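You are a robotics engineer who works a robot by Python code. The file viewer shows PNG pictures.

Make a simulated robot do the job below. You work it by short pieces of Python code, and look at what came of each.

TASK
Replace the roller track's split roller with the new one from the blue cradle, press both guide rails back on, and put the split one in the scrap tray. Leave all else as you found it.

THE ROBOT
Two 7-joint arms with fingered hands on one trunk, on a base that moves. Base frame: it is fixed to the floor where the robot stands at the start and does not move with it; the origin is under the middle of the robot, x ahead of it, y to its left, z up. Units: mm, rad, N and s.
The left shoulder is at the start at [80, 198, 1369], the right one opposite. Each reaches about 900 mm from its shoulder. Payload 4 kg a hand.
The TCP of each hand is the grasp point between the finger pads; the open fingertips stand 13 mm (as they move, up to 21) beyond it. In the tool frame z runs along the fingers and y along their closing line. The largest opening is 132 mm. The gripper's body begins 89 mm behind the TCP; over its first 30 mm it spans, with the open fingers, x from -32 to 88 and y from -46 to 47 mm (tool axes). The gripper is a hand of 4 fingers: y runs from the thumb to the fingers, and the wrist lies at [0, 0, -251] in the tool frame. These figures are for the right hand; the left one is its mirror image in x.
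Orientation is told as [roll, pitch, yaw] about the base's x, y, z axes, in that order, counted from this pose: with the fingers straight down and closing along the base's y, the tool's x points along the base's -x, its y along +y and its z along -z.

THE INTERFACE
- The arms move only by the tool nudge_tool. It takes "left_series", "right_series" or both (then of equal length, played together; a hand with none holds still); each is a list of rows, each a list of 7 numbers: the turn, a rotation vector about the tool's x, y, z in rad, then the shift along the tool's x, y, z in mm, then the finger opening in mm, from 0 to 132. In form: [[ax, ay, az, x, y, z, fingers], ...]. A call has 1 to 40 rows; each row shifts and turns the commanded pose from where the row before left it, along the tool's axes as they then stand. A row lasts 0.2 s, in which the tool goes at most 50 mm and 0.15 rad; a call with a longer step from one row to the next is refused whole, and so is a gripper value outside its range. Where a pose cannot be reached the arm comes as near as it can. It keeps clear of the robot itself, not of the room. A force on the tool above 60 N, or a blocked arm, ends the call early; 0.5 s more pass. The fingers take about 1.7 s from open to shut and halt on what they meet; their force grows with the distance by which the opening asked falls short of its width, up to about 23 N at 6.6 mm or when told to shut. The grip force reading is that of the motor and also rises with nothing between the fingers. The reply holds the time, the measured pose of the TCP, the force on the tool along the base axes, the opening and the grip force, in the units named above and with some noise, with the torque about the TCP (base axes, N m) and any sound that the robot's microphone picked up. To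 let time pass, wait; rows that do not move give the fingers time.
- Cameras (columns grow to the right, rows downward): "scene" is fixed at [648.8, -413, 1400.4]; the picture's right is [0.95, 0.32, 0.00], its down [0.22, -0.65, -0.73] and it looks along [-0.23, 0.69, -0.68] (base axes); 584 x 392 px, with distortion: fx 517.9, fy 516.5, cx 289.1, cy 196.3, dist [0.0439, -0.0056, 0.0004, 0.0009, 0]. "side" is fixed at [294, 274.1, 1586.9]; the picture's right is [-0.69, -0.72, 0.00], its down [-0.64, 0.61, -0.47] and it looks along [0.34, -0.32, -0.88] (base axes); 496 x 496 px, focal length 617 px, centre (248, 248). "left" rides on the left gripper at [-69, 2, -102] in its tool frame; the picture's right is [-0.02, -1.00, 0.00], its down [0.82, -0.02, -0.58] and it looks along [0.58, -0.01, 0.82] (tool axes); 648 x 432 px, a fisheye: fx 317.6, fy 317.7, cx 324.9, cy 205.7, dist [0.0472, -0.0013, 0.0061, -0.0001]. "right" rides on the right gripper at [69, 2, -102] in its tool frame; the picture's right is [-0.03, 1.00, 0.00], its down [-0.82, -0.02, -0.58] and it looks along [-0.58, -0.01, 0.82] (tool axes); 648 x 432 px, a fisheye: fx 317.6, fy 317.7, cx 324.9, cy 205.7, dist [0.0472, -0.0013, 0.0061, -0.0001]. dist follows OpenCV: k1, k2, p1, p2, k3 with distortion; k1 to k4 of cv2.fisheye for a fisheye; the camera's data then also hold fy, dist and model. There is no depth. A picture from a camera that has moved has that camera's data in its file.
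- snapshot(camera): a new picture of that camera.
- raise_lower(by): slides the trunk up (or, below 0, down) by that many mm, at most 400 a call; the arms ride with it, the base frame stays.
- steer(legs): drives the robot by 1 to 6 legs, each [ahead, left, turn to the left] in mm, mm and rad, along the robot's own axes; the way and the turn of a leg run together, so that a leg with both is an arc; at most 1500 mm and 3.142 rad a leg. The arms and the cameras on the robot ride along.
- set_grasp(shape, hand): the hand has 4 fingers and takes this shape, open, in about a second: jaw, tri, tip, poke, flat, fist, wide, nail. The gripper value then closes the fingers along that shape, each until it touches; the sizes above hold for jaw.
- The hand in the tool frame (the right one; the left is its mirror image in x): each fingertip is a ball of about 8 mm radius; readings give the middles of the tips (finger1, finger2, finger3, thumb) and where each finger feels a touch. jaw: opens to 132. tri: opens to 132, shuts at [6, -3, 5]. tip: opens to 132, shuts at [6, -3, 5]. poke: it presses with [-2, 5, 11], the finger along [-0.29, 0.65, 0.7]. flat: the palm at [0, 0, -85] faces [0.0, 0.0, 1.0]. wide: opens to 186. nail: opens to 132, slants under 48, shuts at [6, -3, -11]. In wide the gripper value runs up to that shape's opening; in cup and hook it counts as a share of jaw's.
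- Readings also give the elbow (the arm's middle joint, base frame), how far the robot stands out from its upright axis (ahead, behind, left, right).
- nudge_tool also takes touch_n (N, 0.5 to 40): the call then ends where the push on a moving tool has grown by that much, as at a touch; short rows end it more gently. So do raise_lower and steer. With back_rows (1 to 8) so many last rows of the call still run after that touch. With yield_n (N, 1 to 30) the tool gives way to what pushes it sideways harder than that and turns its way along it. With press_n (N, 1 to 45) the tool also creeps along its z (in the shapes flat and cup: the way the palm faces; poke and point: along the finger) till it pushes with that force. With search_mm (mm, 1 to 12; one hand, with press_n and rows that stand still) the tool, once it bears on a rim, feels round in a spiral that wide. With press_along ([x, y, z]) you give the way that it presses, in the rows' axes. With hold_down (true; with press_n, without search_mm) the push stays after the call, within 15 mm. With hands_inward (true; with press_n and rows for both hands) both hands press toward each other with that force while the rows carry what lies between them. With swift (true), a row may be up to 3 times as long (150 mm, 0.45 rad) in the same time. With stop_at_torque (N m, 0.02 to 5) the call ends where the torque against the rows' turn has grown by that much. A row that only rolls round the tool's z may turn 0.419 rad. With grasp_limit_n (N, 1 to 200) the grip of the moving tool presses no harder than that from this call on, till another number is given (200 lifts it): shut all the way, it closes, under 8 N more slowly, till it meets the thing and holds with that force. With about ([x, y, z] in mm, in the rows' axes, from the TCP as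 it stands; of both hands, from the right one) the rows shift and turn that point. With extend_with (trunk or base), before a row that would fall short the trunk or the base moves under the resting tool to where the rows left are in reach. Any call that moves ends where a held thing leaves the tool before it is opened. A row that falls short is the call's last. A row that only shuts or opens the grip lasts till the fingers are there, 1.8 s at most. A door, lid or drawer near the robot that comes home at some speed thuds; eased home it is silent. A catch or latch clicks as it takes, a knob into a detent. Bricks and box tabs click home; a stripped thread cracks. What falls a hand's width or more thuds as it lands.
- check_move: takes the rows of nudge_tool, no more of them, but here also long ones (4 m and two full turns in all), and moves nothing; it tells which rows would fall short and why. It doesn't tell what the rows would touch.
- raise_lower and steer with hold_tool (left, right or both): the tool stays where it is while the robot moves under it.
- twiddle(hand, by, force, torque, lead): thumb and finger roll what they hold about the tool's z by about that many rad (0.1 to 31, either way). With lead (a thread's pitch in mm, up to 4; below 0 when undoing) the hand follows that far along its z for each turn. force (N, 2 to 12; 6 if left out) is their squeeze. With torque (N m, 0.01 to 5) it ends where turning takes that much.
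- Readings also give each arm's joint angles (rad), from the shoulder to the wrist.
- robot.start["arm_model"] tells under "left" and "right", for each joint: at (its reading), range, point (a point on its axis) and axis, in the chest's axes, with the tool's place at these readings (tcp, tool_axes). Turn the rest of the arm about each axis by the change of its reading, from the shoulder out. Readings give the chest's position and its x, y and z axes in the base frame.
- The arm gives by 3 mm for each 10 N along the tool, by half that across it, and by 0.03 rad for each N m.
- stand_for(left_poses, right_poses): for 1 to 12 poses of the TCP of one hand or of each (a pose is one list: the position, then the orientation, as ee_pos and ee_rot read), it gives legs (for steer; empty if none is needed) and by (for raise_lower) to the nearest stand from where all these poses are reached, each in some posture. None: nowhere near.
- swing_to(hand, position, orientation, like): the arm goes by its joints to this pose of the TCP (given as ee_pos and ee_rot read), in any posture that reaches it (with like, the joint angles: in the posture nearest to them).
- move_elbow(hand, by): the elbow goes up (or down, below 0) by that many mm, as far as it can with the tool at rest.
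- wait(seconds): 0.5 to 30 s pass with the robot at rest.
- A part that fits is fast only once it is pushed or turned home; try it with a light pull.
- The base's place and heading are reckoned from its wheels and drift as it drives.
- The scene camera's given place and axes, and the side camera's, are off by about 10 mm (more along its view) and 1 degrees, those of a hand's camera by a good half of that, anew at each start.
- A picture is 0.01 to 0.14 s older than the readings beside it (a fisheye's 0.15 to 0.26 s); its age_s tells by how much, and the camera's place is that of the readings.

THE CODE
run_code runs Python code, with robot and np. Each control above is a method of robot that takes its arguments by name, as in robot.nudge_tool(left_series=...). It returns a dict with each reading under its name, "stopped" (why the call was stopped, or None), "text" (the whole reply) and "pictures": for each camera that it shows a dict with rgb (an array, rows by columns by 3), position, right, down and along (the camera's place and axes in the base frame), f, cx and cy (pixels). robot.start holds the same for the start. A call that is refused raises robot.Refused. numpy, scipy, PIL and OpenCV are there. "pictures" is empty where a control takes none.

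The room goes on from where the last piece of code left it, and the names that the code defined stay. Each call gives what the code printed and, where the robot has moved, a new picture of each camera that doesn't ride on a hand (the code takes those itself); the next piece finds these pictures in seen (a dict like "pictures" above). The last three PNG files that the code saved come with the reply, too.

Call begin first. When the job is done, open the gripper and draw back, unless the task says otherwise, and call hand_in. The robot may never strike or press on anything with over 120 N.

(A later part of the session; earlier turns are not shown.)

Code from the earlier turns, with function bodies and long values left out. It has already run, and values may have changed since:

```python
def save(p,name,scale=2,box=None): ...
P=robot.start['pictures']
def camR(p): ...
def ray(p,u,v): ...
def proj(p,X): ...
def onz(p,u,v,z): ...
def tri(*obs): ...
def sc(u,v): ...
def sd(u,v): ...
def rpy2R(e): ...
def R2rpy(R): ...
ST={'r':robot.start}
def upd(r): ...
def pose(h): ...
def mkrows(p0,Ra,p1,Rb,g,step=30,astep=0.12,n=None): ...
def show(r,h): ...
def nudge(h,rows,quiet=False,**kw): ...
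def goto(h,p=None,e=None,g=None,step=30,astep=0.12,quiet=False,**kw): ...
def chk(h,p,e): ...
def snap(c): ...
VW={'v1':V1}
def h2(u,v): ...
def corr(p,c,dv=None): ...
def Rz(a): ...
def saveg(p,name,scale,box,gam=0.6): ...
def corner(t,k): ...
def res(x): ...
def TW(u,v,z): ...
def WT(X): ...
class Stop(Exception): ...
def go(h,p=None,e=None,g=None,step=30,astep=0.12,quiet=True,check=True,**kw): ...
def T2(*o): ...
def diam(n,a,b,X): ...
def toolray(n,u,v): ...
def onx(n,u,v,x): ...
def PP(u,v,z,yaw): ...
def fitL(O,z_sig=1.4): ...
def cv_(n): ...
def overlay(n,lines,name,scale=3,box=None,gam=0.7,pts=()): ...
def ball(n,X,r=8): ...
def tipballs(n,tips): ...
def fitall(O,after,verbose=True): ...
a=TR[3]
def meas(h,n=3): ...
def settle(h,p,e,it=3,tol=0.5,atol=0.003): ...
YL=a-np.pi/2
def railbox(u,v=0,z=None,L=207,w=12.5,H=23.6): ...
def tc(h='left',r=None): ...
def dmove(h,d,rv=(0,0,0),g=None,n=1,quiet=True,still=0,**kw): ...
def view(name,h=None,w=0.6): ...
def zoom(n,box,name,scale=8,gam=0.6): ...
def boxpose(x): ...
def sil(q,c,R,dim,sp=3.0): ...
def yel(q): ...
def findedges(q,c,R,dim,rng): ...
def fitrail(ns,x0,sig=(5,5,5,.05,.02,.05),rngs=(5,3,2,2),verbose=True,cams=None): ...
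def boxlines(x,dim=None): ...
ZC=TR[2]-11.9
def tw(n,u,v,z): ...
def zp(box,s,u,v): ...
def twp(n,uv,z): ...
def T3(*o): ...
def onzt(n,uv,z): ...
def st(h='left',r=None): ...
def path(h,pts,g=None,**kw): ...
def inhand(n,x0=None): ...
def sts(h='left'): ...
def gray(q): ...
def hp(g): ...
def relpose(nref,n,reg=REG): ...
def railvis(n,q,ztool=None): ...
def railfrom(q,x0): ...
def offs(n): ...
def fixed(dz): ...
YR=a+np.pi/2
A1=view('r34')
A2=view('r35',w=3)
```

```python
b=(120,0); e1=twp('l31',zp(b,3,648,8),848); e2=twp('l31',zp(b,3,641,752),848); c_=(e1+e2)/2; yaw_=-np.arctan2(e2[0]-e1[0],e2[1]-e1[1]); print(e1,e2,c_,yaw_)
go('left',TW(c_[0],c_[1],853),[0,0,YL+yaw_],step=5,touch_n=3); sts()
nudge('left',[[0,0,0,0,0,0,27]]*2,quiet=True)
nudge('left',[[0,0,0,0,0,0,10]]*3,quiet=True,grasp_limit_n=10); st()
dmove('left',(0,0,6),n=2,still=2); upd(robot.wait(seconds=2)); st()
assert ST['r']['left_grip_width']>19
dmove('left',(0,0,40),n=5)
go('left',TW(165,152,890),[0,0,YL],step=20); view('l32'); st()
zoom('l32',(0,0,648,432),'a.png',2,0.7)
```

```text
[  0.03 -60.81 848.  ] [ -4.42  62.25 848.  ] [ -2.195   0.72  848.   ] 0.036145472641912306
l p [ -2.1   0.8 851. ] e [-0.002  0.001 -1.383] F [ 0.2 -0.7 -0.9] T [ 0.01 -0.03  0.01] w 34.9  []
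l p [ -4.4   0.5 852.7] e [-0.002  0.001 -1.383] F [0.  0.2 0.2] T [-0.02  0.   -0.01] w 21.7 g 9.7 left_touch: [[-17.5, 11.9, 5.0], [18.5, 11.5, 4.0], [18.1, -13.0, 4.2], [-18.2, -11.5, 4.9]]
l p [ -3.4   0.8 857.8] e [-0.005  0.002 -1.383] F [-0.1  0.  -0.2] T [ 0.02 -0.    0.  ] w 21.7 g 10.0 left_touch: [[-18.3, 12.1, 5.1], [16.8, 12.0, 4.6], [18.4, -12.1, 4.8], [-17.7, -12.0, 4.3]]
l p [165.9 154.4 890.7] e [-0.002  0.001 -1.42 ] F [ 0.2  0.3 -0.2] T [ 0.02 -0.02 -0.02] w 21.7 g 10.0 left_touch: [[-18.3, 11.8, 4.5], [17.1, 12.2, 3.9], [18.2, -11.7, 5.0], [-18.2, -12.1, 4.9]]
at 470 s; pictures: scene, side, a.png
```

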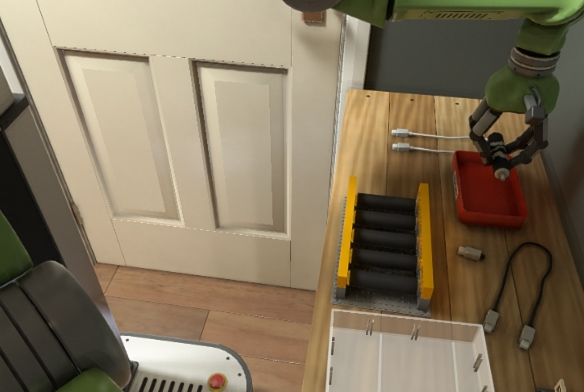

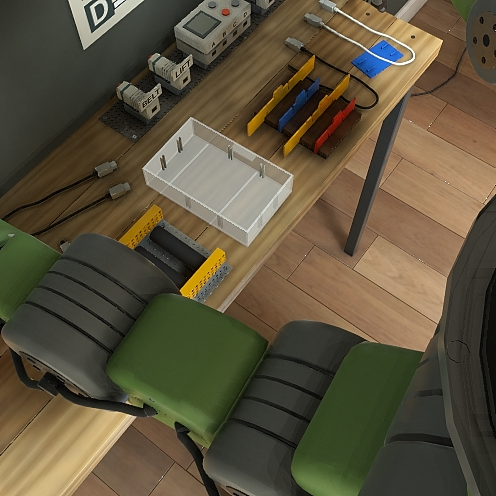

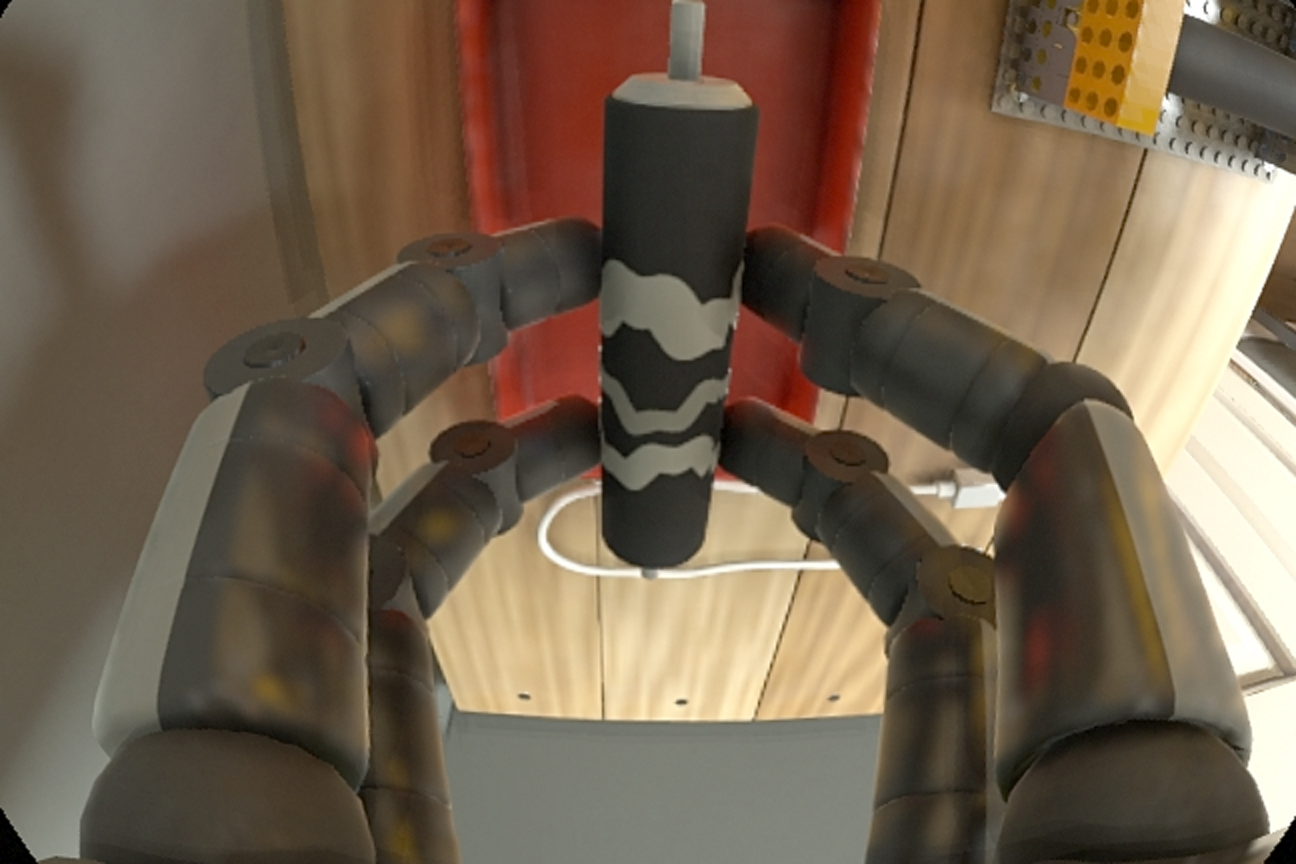

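```python
print(tw('l32',459,30,828.5),tw('l32',876,30,828.5),tw('l32',580,483,828.5))
go('left',TW(165.5,151,852),[0,0,YL],step=8); sts()
chk('left',TW(165.5,151,814),[0,0,YL])
dmove('left',(0,0,-38),n=36,touch_n=2.0); st()
view('l33'); st()
zoom('l33',(0,0,648,432),'a.png',2,0.7)
```

```text
[216.6  97.  828.5] [118.1  92.8 828.5] [190.4 235.1 828.5]
l p [166.4 149.5 851.7] e [ 0.004  0.003 -1.428] F [-0.3 -0.1 -0.1] T [0.   0.02 0.  ] w 21.7  []
every row is in reach
left fingertips at the last pose, as now bent (base frame): [[792.0, 305.0, 810.0], [786.0, 341.0, 811.0], [753.0, 336.0, 810.0], [757.0, 300.0, 810.0]]
l p [165.6 150.1 819.5] e [ 0.004  0.001 -1.428] F [-0.4 -0.2  1.1] T [-0.04 -0.05  0.02] w 21.3 g 9.8 left_touch: [[-18.5, 11.7, 5.1], [17.9, 12.4, 4.2], [17.9, -12.3, 5.4], [-17.8, -11.9, 5.3]] stopped in row 33 (left hand): the force on the tool changed by as much as was asked; the commanded pose now lies on the row's line, as far along as the tool got
l p [165.5 150.1 819.6] e [ 0.004  0.001 -1.428] F [-0.1  0.3  0.3] T [-0.02 -0.02  0.  ] w 21.3 g 10.0 left_touch: [[-17.6, 12.7, 5.6], [18.0, 11.8, 4.3], [17.6, -11.9, 5.5], [-17.9, -11.8, 4.5]]
at 479 s; pictures: scene, side, a.png
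```

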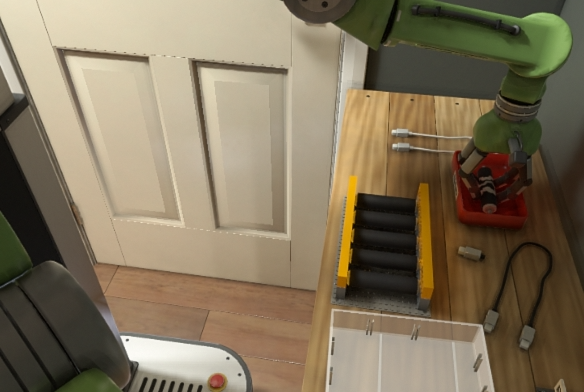

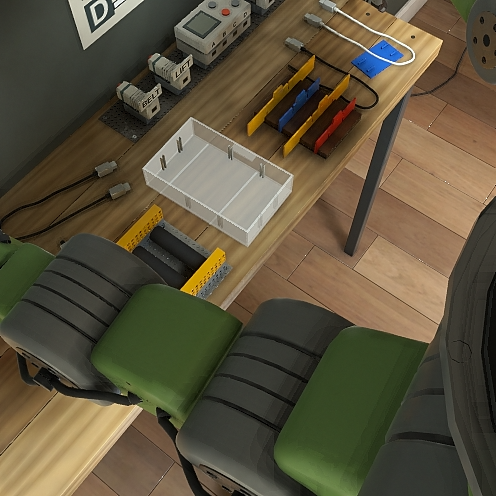

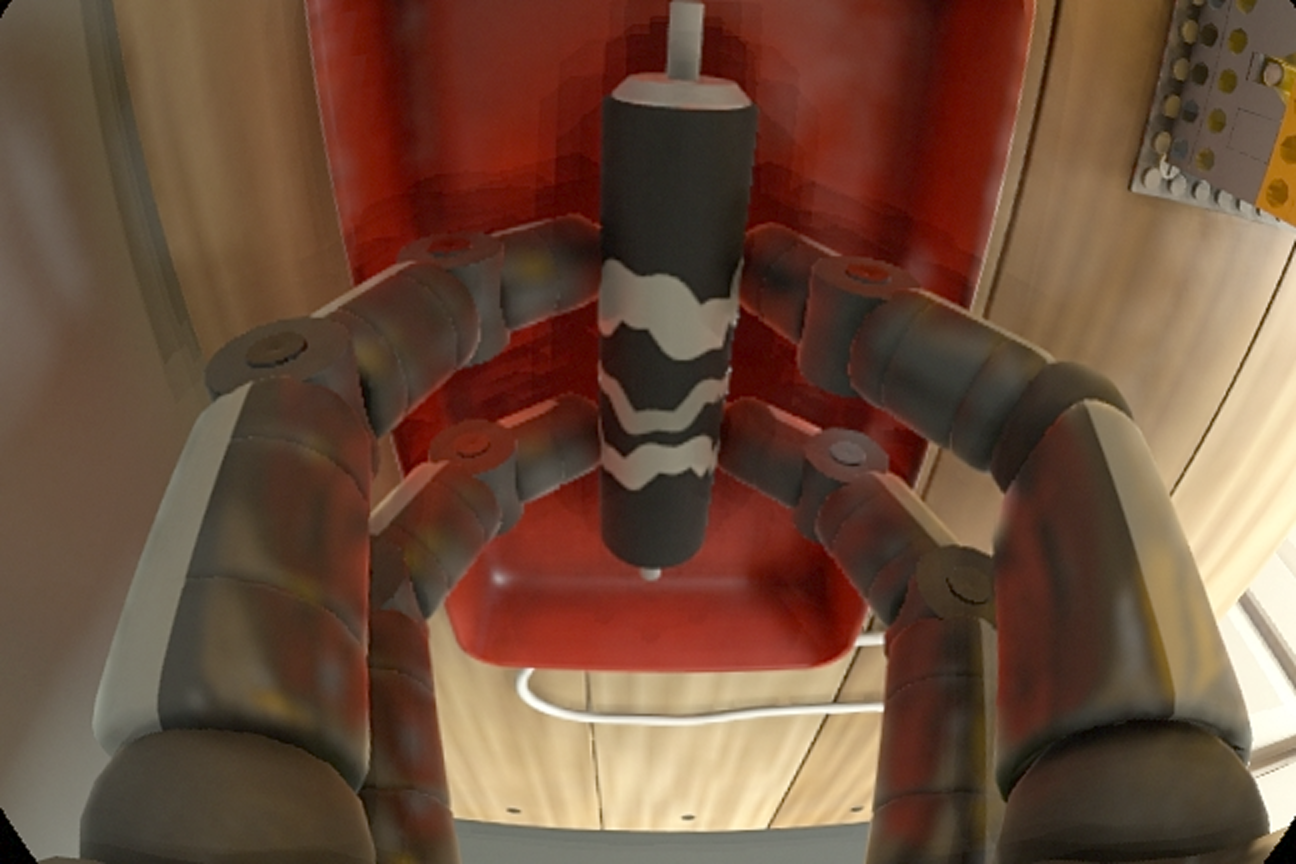

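```python
for g in (25,29):
    nudge('left',[[0,0,0,0,0,0,g]]*3,quiet=True); st()
dmove('left',(0,0,30),n=6); dmove('left',(0,0,55),n=4); view('l34'); zoom('l34',(0,0,648,432),'a.png',1.5,0.7)
go('left',TW(-10,310,930),[0,0,YL],g=132)
go('right',[735,-260,935],[0,0,0.1],g=132)
go('right',TW(-10,-100,930),[0,0,a])
go('right',[547.5,125.6,885],[0,-0.556,0.159]); view('r36')
save({'rgb':np.vstack([VW['v8']['rgb'][80:260,150:540],VW['r36']['rgb'][80:260,150:540]])**1.0},'b.png',3.4)
for u in (-56,56):
    fitrail(['v8'],[u,-2.5,ZC,0,0,0],sig=(.3,3,3,.02,.001,.001)); fitrail(['r36'],[u,-2.5,ZC,0,0,0],sig=(.3,3,3,.02,.001,.001))
```

```text
l p [165.2 148.4 820.3] e [ 0.004  0.003 -1.428] F [0.2 0.1 0.6] T [0. 0. 0.] w 23.9 g 0.1 left_touch: [[-18.6, 12.2, 4.4], [19.1, 12.4, 5.3], [17.8, -11.5, 4.7], [-17.6, -12.6, 5.1]]
l p [165.2 148.4 820. ] e [ 0.004  0.003 -1.428] F [ 0.5 -0.1  0.2] T [0. 0. 0.] w 28.2 g 0.0
['v8'] x [-55.19  -1.2  842.95] [-0. -0.  0.] sg [0.34 0.72 0.21] [0.001 0.001 0.001] n [113] med 0.32
['r36'] x [-56.44  -2.42 843.33] [-0.003 -0.     0.   ] sg [0.19 0.18 0.13] [0.001 0.001 0.001] n [133] med 0.41
['v8'] x [ 55.65  -3.72 843.08] [0.001 0.    0.   ] sg [0.24 0.12 0.09] [0.001 0.001 0.001] n [165] med 0.78
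['r36'] x [ 55.41  -2.24 843.04] [0. 0. 0.] sg [0.25 0.12 0.1 ] [0.001 0.001 0.001] n [153] med 0.8
at 493 s; pictures: scene, side, a.png, b.png
```

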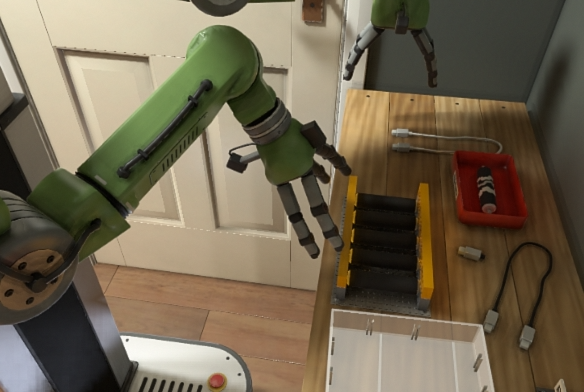

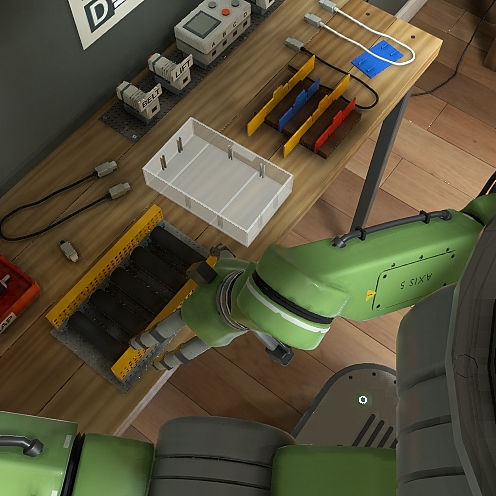

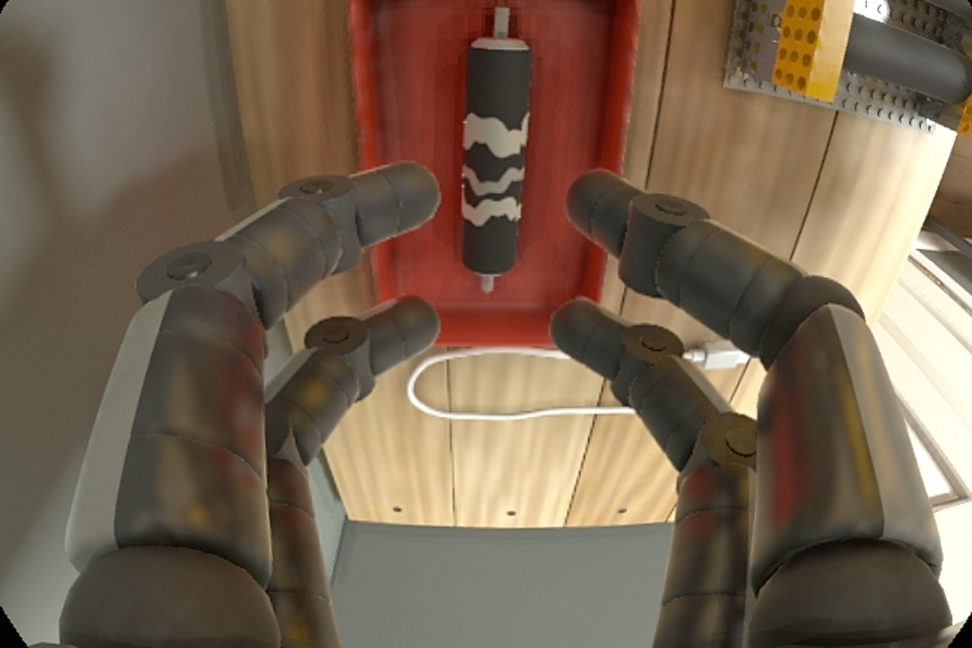

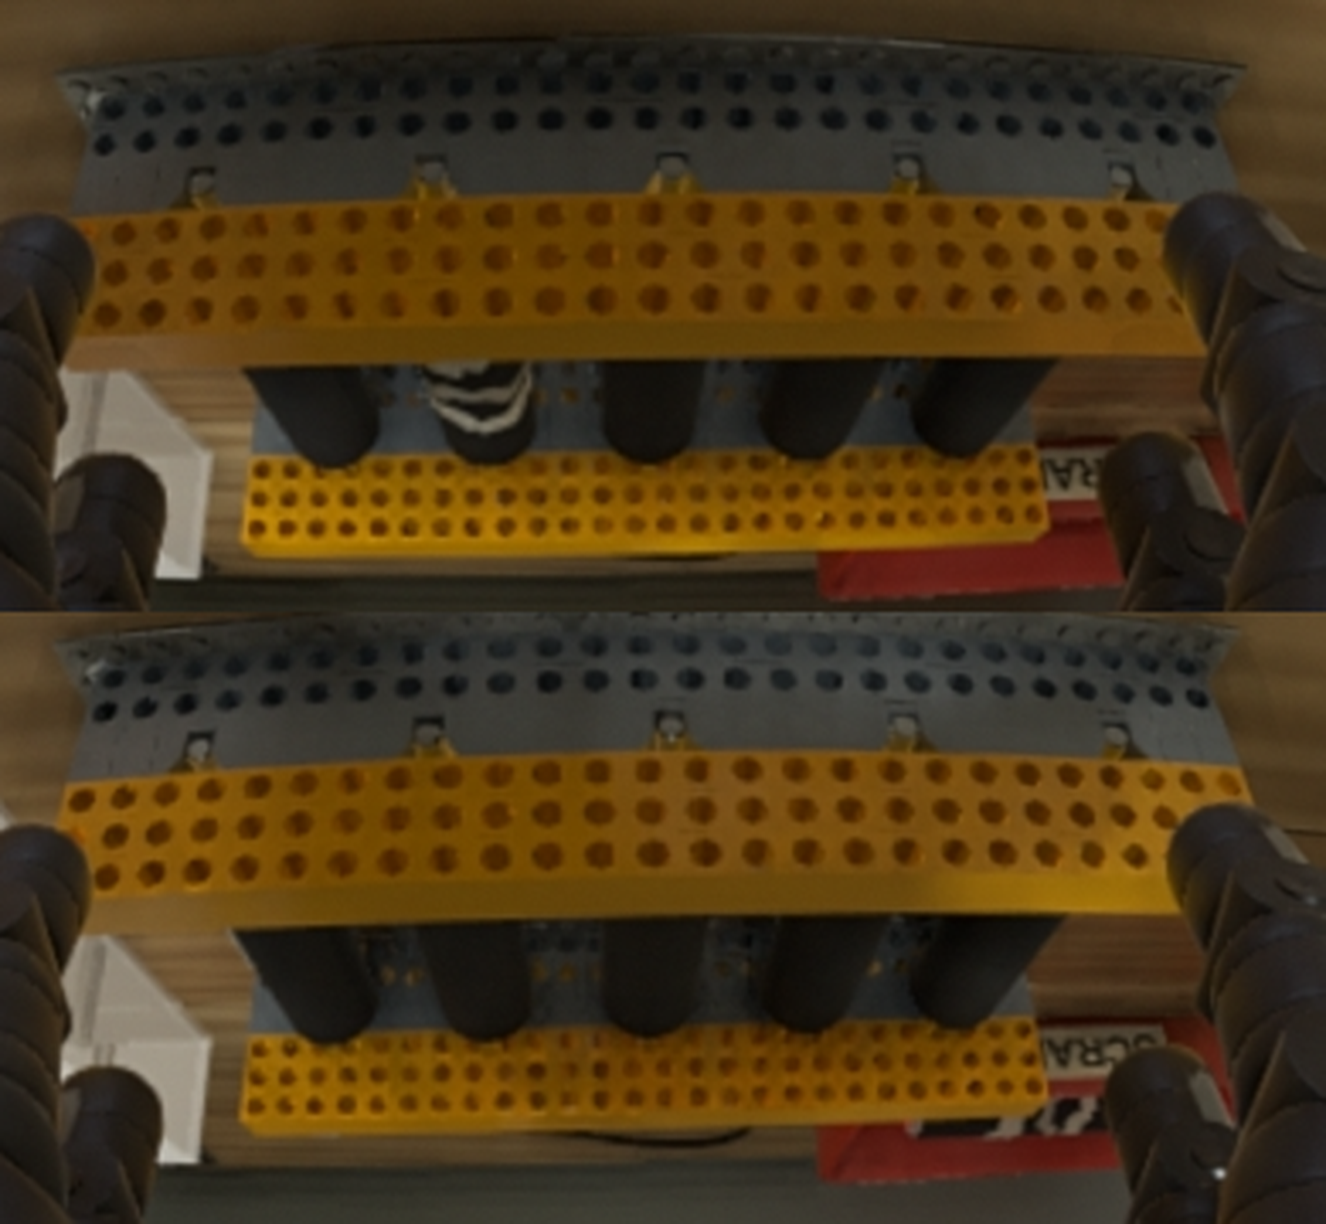

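```python
go('right',TW(-20,-60,940),[0,0,a])
go('right',TW(-10,-260,940),[0,0,a])
r=upd(robot.steer(legs=[[-200,0,0]])); print(r['stopped'],r['robot x, y, heading'])
upd(robot.wait(seconds=2))
s1=snap('scene'); s2=snap('side')
save({'rgb':np.hstack([P['scene']['rgb'][80:,300:],s1['rgb'][80:,300:]])},'a.png',2.5)
save({'rgb':np.hstack([P['side']['rgb'][:420,:450],s2['rgb'][:420,:450]])},'b.png',1.7)
sts(); sts('right')
```

```text
None [-3.4, -68.3, 0.16]
l p [-211.7  307.6  929.2] e [ 0.     0.    -1.423] F [-0.2 -0.1  0.1] T [-0.   -0.01 -0.02] w 131.3  []
r p [-213.  -265.   939.7] e [-0.002 -0.007  0.152] F [-0.  -0.3  0.2] T [-0.02  0.01  0.03] w 131.8  []
at 501 s; pictures: scene, side, a.png, b.png
```

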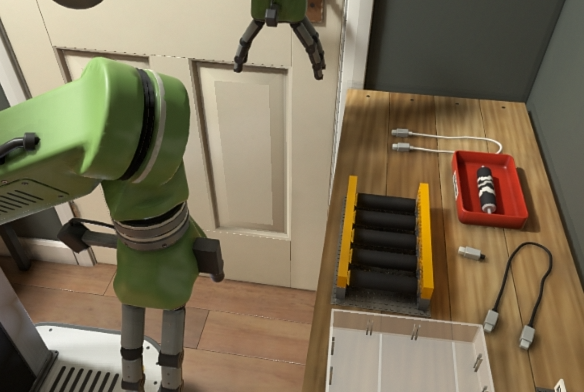

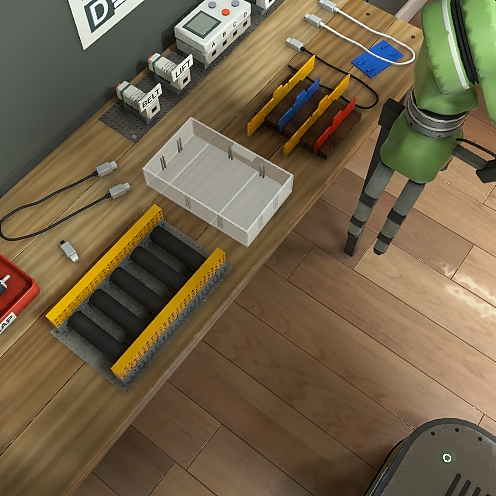

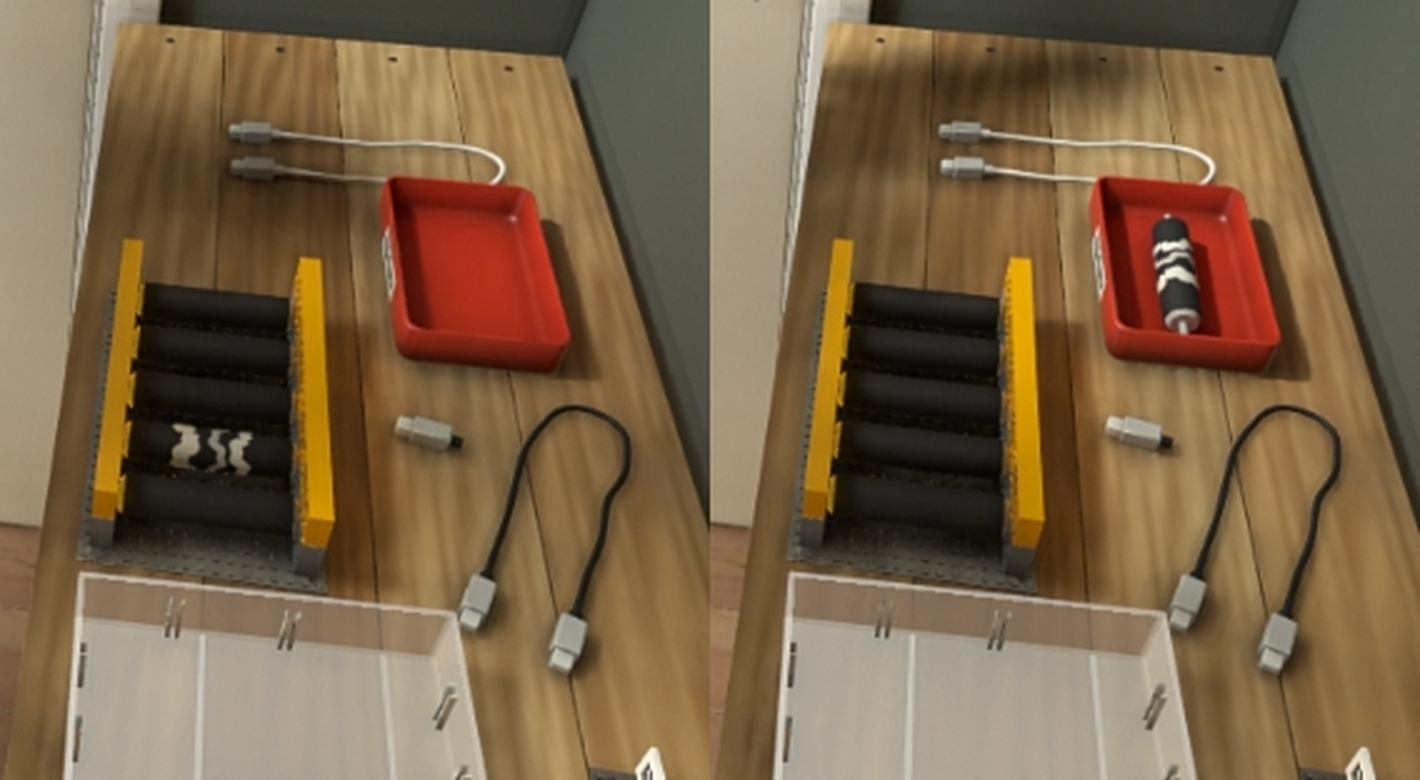

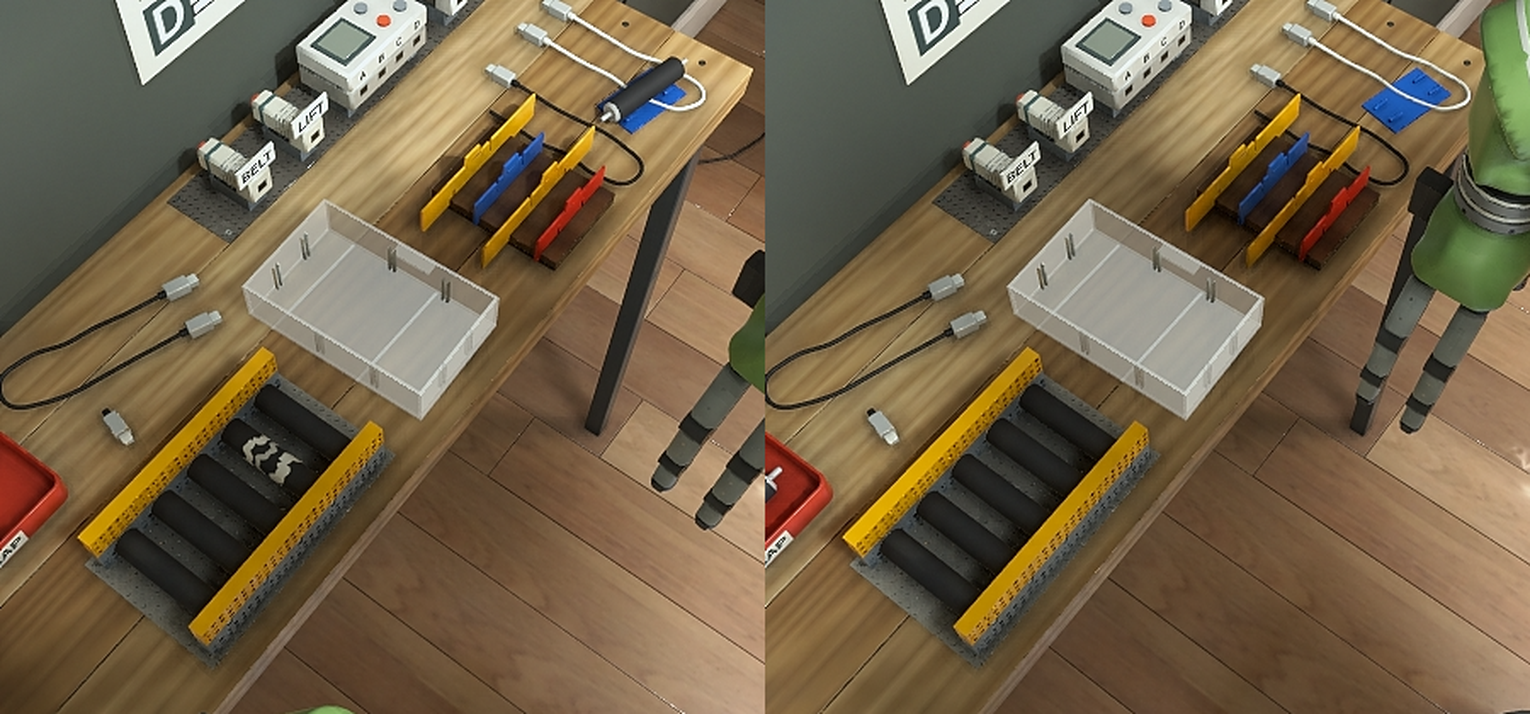

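Request:
hand_in()

```text
Handed in.
```

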